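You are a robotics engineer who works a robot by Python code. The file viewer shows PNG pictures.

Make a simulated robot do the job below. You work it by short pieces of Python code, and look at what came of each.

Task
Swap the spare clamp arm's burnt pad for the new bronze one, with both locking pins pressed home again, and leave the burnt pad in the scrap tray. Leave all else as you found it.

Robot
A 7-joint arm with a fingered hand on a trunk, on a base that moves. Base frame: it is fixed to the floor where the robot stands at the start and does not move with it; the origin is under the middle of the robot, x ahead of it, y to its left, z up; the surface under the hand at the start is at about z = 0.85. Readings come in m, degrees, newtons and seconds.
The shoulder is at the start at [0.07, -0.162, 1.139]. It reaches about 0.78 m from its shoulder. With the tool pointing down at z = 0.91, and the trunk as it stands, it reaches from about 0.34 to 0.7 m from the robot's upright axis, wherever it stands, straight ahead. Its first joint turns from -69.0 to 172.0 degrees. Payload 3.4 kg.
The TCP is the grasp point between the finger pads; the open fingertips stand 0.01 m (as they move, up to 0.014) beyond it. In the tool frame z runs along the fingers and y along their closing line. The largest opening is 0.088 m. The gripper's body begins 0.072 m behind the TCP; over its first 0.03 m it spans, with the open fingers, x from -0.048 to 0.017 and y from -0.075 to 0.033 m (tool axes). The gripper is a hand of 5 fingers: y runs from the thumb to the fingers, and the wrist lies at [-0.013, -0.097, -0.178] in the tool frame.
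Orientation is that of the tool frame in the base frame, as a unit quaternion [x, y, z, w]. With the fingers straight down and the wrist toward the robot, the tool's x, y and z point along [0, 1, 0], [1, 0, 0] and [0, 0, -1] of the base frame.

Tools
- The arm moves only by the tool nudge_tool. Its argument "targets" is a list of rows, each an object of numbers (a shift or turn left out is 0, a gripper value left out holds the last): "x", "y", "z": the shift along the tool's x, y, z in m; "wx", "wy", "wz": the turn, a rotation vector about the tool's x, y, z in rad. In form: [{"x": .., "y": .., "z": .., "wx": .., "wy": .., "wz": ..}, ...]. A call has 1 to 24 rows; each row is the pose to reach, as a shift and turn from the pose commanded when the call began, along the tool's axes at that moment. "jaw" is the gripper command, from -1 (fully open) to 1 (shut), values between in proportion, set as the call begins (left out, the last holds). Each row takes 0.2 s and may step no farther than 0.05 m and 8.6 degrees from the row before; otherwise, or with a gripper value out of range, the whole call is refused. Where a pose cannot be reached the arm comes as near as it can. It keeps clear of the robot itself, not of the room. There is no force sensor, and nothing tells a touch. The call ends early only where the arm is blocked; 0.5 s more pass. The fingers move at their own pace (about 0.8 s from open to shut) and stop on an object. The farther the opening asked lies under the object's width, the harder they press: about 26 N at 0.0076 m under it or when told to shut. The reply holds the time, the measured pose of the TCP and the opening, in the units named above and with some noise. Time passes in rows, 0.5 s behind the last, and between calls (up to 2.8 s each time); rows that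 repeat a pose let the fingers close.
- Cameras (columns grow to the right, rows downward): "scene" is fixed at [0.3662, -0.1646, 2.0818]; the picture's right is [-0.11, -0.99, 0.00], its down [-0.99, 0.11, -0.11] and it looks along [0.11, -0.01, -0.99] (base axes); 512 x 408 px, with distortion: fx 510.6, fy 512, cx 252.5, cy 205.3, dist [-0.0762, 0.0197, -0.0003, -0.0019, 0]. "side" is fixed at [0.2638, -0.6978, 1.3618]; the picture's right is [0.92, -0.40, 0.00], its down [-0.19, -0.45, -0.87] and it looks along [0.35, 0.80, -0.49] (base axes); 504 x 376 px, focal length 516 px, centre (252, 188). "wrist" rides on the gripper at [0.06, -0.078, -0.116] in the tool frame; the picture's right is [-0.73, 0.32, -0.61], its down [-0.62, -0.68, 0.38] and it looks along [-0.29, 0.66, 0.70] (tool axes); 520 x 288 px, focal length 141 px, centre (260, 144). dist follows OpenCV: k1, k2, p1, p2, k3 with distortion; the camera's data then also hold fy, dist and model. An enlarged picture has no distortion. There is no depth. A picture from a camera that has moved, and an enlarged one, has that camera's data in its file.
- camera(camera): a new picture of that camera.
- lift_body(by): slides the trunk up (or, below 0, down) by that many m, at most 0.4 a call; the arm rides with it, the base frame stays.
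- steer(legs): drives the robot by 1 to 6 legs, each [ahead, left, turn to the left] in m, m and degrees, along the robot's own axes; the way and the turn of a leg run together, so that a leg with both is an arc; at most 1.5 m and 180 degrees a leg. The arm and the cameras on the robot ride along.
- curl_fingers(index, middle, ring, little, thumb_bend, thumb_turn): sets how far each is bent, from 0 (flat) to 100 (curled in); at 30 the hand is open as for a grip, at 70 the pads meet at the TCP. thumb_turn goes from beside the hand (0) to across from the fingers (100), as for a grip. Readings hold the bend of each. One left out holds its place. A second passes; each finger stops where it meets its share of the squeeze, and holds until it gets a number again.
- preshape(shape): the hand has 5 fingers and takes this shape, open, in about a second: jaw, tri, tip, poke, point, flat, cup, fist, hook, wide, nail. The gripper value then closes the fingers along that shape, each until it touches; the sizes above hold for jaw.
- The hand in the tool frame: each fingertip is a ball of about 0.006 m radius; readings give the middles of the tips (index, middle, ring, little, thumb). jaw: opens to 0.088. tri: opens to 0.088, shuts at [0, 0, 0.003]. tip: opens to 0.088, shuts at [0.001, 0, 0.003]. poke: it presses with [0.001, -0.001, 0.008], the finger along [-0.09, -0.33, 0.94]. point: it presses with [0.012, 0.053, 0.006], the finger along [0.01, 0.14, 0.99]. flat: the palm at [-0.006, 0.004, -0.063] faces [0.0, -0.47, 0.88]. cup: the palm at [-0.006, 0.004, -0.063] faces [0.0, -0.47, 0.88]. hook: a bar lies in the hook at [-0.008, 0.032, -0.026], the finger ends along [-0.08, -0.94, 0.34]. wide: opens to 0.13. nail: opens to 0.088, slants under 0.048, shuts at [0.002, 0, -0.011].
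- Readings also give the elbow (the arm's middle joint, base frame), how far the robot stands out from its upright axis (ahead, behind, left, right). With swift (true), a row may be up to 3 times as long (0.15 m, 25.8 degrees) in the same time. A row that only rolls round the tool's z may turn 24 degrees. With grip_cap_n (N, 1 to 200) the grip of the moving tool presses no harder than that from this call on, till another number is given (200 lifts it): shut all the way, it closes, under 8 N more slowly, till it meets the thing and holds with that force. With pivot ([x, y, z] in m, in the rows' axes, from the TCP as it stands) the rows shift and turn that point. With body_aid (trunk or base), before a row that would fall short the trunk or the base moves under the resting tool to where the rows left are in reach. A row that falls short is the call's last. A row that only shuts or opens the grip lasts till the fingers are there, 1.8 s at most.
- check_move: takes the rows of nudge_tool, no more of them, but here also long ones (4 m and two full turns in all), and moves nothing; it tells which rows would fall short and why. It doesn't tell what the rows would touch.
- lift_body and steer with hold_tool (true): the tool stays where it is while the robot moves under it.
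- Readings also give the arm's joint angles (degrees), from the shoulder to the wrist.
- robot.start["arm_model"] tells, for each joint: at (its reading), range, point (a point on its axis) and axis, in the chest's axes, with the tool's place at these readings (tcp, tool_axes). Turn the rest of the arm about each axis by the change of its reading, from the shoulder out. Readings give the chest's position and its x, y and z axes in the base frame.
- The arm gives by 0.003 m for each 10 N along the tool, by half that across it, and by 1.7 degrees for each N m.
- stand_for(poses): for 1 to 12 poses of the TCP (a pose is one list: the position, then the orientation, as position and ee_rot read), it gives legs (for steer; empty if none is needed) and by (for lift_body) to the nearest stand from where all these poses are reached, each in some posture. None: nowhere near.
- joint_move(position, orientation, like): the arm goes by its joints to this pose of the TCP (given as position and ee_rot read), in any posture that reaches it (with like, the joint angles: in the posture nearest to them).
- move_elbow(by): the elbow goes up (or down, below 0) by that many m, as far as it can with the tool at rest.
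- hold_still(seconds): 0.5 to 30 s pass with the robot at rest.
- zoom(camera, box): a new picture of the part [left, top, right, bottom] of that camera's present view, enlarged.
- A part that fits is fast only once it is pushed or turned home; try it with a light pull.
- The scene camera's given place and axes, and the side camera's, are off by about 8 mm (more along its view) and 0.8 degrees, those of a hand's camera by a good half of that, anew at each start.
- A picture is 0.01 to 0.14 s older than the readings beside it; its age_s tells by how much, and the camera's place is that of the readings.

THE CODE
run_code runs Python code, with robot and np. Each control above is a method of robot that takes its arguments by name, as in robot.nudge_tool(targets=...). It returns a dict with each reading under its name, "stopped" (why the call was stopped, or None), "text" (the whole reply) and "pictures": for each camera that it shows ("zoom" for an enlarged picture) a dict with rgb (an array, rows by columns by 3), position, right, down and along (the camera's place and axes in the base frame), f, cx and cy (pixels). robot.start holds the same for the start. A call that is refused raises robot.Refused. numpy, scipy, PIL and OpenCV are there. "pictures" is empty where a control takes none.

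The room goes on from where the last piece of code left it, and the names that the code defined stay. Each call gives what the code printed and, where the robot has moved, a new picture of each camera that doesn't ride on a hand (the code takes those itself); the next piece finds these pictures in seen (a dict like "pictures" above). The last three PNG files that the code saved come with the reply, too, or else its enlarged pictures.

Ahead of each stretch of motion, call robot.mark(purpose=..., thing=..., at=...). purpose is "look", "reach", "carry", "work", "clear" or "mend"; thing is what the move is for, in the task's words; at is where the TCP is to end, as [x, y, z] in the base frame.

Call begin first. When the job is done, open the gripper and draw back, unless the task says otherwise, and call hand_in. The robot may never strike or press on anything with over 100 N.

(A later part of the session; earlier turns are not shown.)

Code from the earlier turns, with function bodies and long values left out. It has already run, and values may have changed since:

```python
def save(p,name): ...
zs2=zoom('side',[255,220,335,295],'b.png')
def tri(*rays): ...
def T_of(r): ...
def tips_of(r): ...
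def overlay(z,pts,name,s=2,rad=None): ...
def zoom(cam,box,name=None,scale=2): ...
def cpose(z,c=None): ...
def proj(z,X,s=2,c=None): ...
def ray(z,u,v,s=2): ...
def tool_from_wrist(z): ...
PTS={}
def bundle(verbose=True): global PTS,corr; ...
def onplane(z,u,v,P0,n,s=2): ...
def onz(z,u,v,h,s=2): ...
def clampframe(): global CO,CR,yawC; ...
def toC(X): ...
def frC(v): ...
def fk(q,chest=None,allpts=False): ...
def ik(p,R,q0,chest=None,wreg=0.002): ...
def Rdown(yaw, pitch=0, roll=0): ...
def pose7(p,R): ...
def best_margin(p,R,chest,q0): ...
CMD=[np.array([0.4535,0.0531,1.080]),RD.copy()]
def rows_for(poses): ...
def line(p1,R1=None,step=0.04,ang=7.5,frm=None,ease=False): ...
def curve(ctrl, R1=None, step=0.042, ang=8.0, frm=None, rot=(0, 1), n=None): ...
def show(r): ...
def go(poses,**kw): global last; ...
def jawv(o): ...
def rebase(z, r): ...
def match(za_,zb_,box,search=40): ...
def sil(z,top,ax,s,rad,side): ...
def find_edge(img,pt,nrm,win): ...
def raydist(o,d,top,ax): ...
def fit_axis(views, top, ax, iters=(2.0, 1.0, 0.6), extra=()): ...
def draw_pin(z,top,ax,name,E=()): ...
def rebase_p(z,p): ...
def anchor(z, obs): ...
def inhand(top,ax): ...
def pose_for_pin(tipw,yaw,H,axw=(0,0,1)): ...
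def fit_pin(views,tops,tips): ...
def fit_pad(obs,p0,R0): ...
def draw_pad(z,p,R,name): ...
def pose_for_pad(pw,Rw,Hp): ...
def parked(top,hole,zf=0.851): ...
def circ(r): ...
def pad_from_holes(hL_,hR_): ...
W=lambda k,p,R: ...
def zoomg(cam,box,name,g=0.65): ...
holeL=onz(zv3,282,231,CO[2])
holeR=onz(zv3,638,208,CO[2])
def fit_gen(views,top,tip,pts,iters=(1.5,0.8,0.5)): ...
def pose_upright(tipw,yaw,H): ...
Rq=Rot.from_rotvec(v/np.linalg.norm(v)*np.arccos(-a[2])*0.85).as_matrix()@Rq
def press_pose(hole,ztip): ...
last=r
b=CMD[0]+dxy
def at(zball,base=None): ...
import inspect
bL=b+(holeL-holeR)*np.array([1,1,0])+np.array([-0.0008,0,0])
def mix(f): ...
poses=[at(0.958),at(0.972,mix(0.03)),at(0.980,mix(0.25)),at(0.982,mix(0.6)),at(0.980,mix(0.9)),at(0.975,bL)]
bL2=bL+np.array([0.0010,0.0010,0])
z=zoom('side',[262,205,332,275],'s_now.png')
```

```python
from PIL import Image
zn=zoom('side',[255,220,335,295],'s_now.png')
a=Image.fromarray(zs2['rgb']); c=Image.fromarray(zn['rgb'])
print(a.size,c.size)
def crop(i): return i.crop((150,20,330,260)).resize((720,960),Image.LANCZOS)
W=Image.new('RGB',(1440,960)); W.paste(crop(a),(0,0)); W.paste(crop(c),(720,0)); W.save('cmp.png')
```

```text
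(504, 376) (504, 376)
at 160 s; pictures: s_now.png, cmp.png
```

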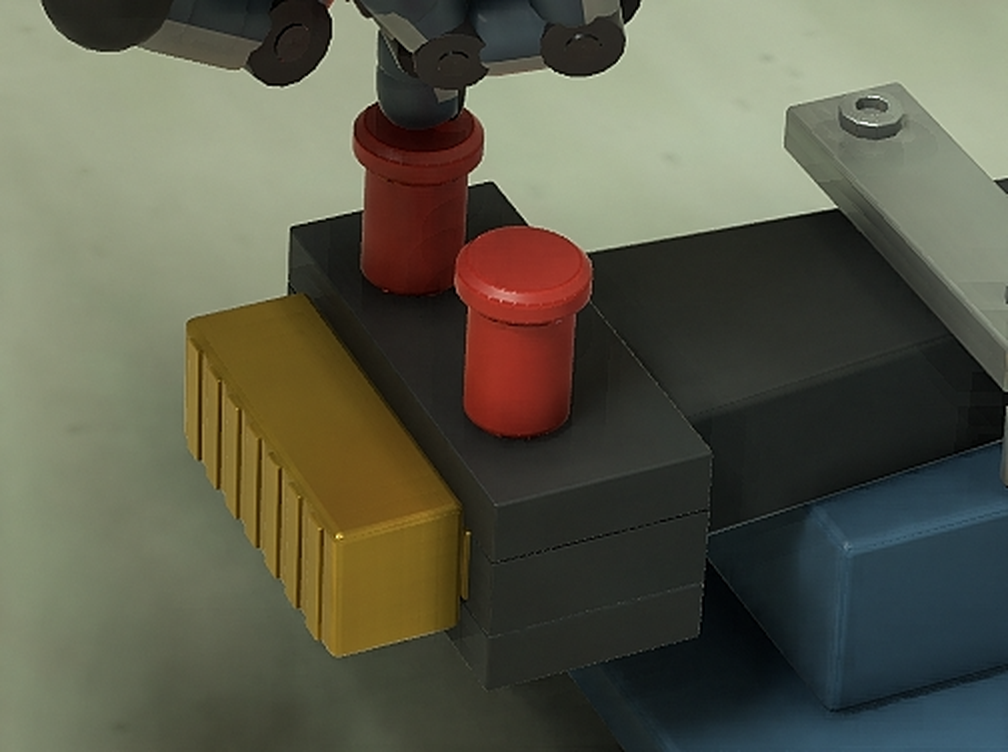

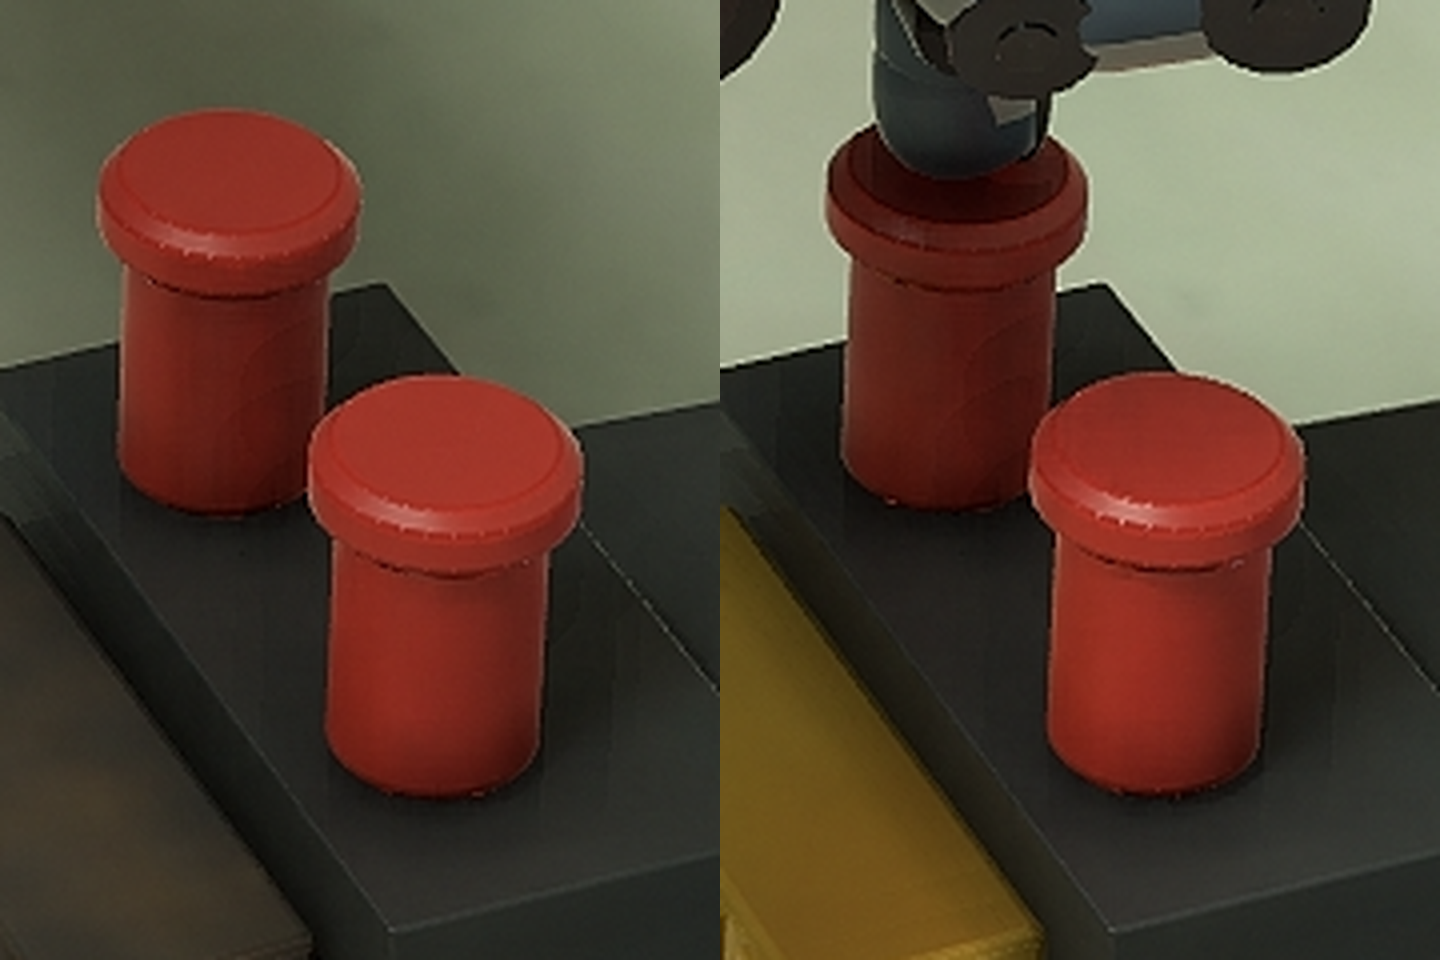

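```python
tgt=np.array([0.47,-0.12,1.07])
robot.mark(purpose='clear',thing='left locking pin',at=[float(v) for v in tgt])
p0=CMD[0].copy()
pts=[p0+np.array([0,0,0.014]),p0+np.array([-0.001,0,0.036]),p0+np.array([-0.010,0.004,0.064]),p0+np.array([-0.030,0.013,0.091]),p0+np.array([-0.055,0.024,0.112]),p0+np.array([-0.072,0.031,0.122]),tgt]
r=go([(p,Rq) for p in pts])
r=robot.preshape(shape='jaw')
print(r['text'])
z=zoom('side',[255,220,335,295],'s_now.png')
z2=zoom('scene',[160,105,360,255],'t_now.png')
```

```text
t 163.1 stop None pos [ 0.4695 -0.1203  1.0705] err mm [-0.5 -0.3  0.5] rot err [ 0.3  -0.12  0.2 ] open 0.0 q [113.1, 54.8, -94.1, 135.7, 57.1, -79.6, 86.9] chest z 1.1215
t: 164.0
position: [0.4681, -0.1207, 1.0709]
ee_rot: [0.698, 0.7, 0.131, 0.072]
opening: 0.0803
shape: jaw
bend: [34.0, 35.0, 37.0, 41.0, 35.0, 98.0]
fingertips: [[0.0054, 0.0442, 0.0033], [-0.0089, 0.0441, 0.0035], [-0.0229, 0.042, 0.0009], [-0.0366, 0.0407, -0.0137], [-0.0004, -0.0477, 0.0013]]
joint angles: [113.2, 54.8, -94.1, 135.7, 57.2, -79.6, 86.8]
elbow: [0.2553, -0.3968, 1.1979]
trunk travel left (down, up): [-0.605, 0.335]
robot x, y, heading: [0.0014, -0.0015, -0.1]
stands out: [0.524, 0.261, 0.261, 0.462]
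chest position: [0.0004, -0.0018, 1.1215]
chest axes: [[1.0, 0.0, -0.0005], [0.0, 1.0, 0.0018], [0.0005, -0.0018, 1.0]]
at 164 s; pictures: scene, side, s_now.png, t_now.png
```

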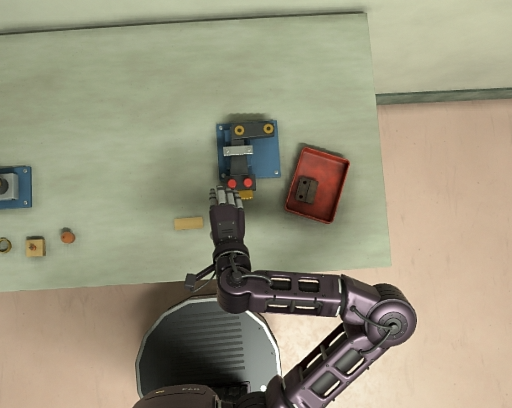

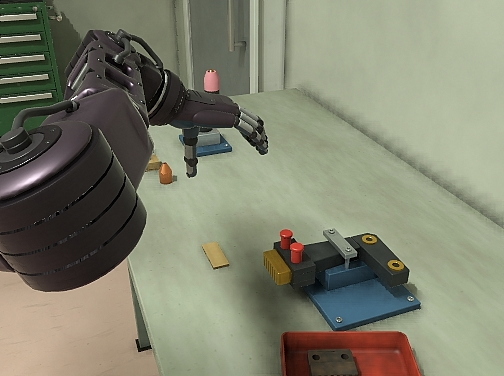

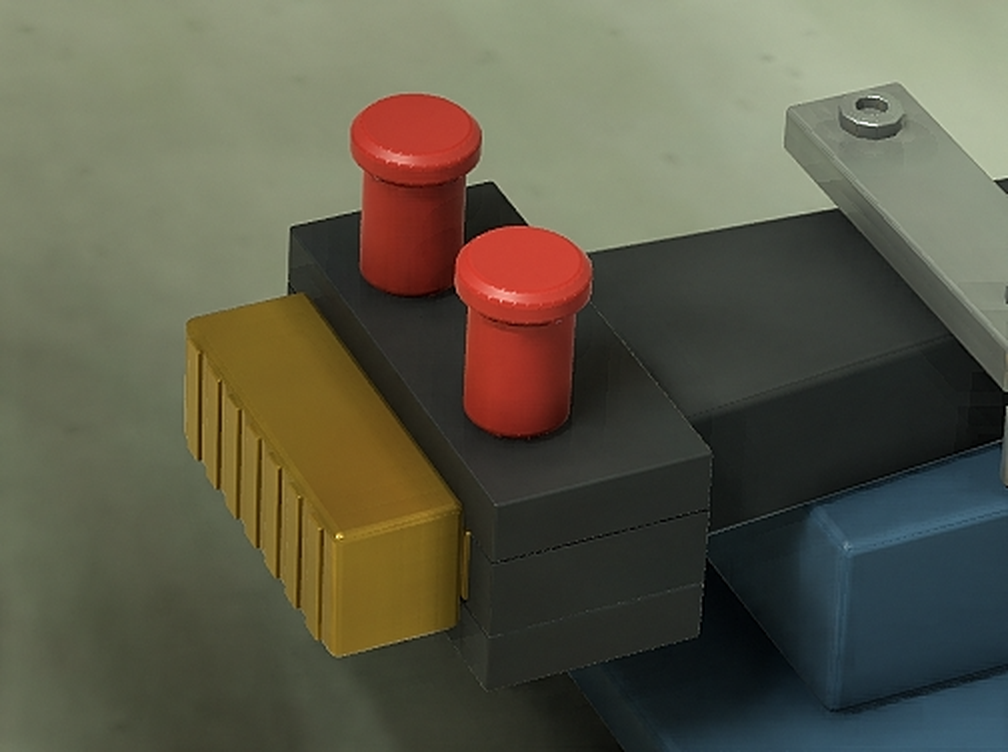

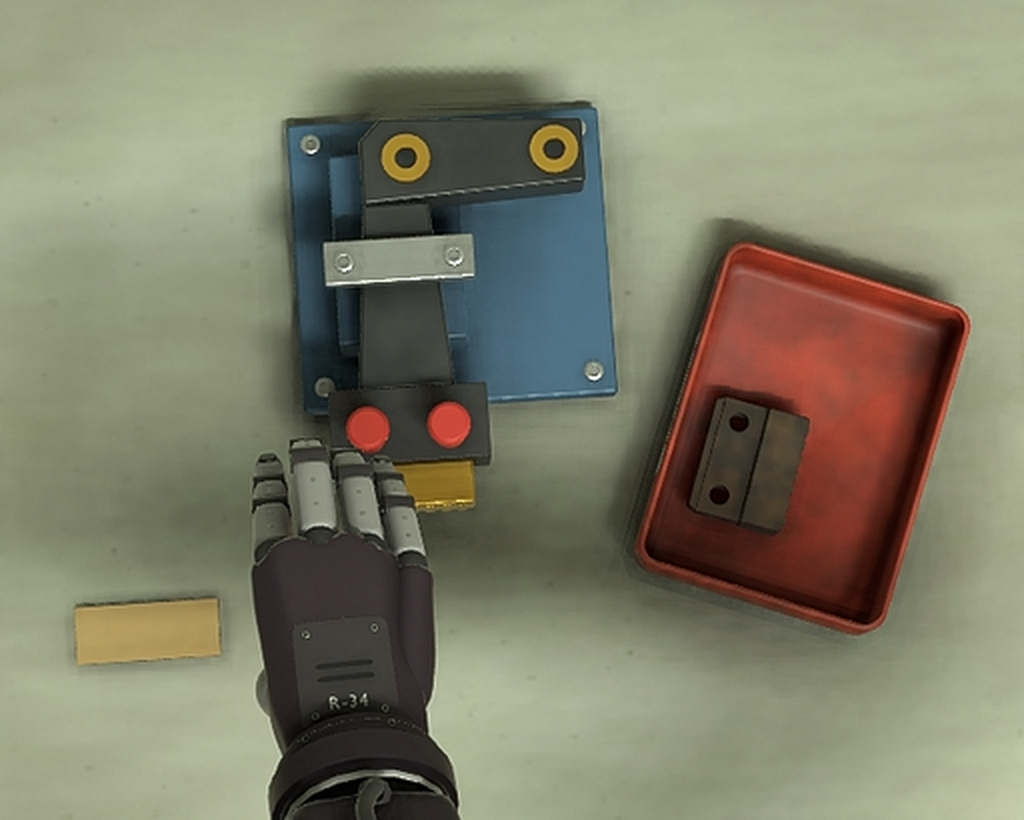

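```python
a=Image.fromarray(robot.start['pictures']['scene']['rgb']).crop((0,90,400,300)).resize((1200,630),Image.LANCZOS)
c=Image.fromarray(robot.camera(camera='scene')['pictures']['scene']['rgb']).crop((0,90,400,300)).resize((1200,630),Image.LANCZOS)
W=Image.new('RGB',(1200,1260)); W.paste(a,(0,0)); W.paste(c,(0,630)); W.save('cmp_all.png')
a=Image.fromarray(zs2['rgb']); c=Image.fromarray(z['rgb'])
def crop(i): return i.crop((80,30,370,360)).resize((725,825),Image.LANCZOS)
W=Image.new('RGB',(1450,825)); W.paste(crop(a),(0,0)); W.paste(crop(c),(725,0)); W.save('cmp.png')
```

```text
at 164 s; pictures: cmp_all.png, cmp.png
```

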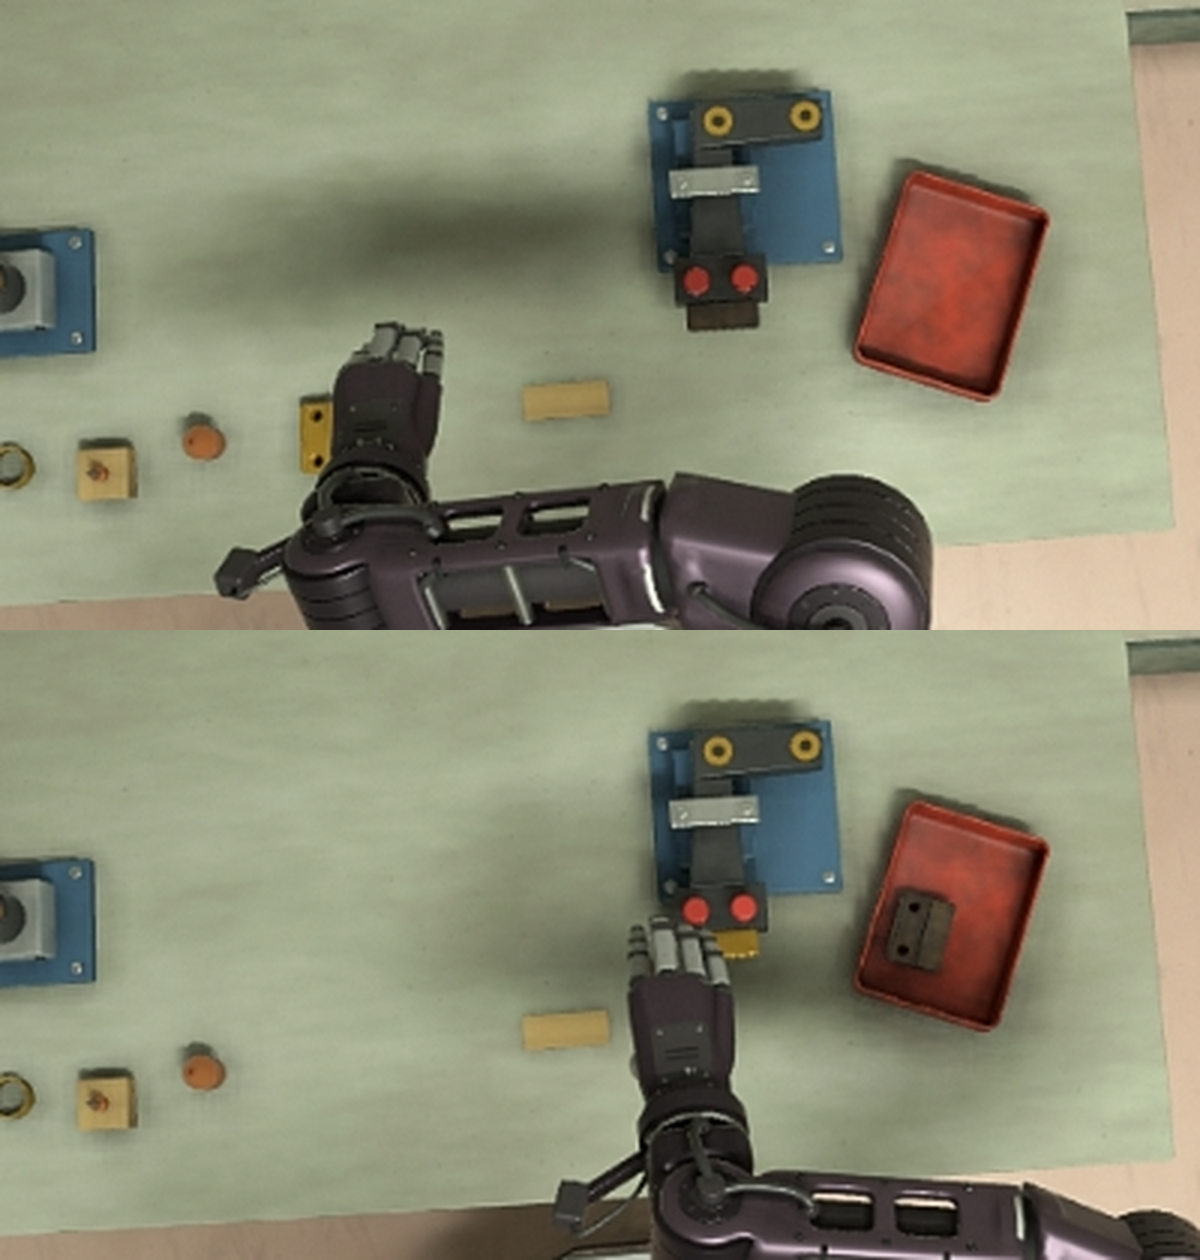

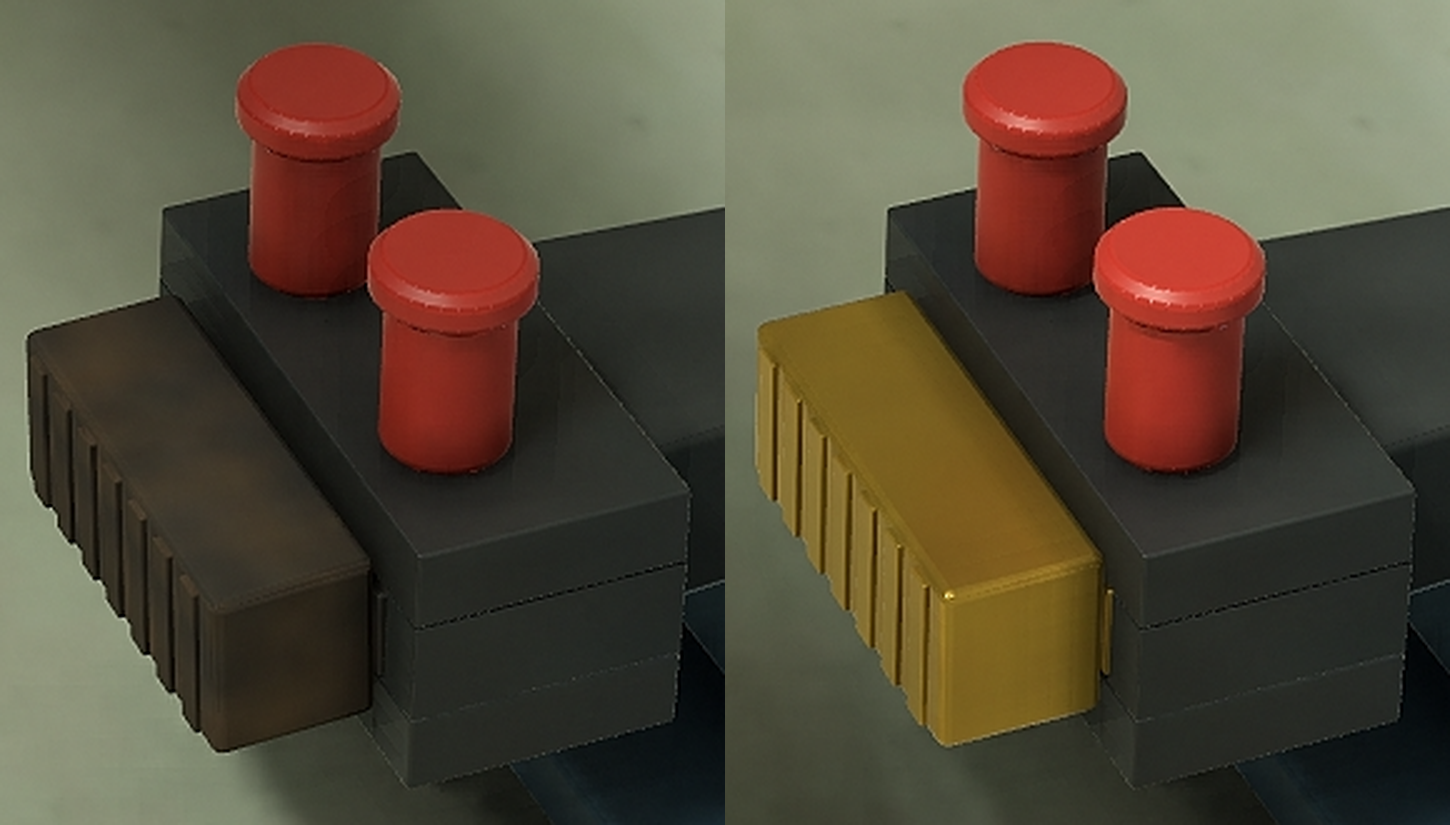

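Request:
hand_in()

```text
Handed in.
```

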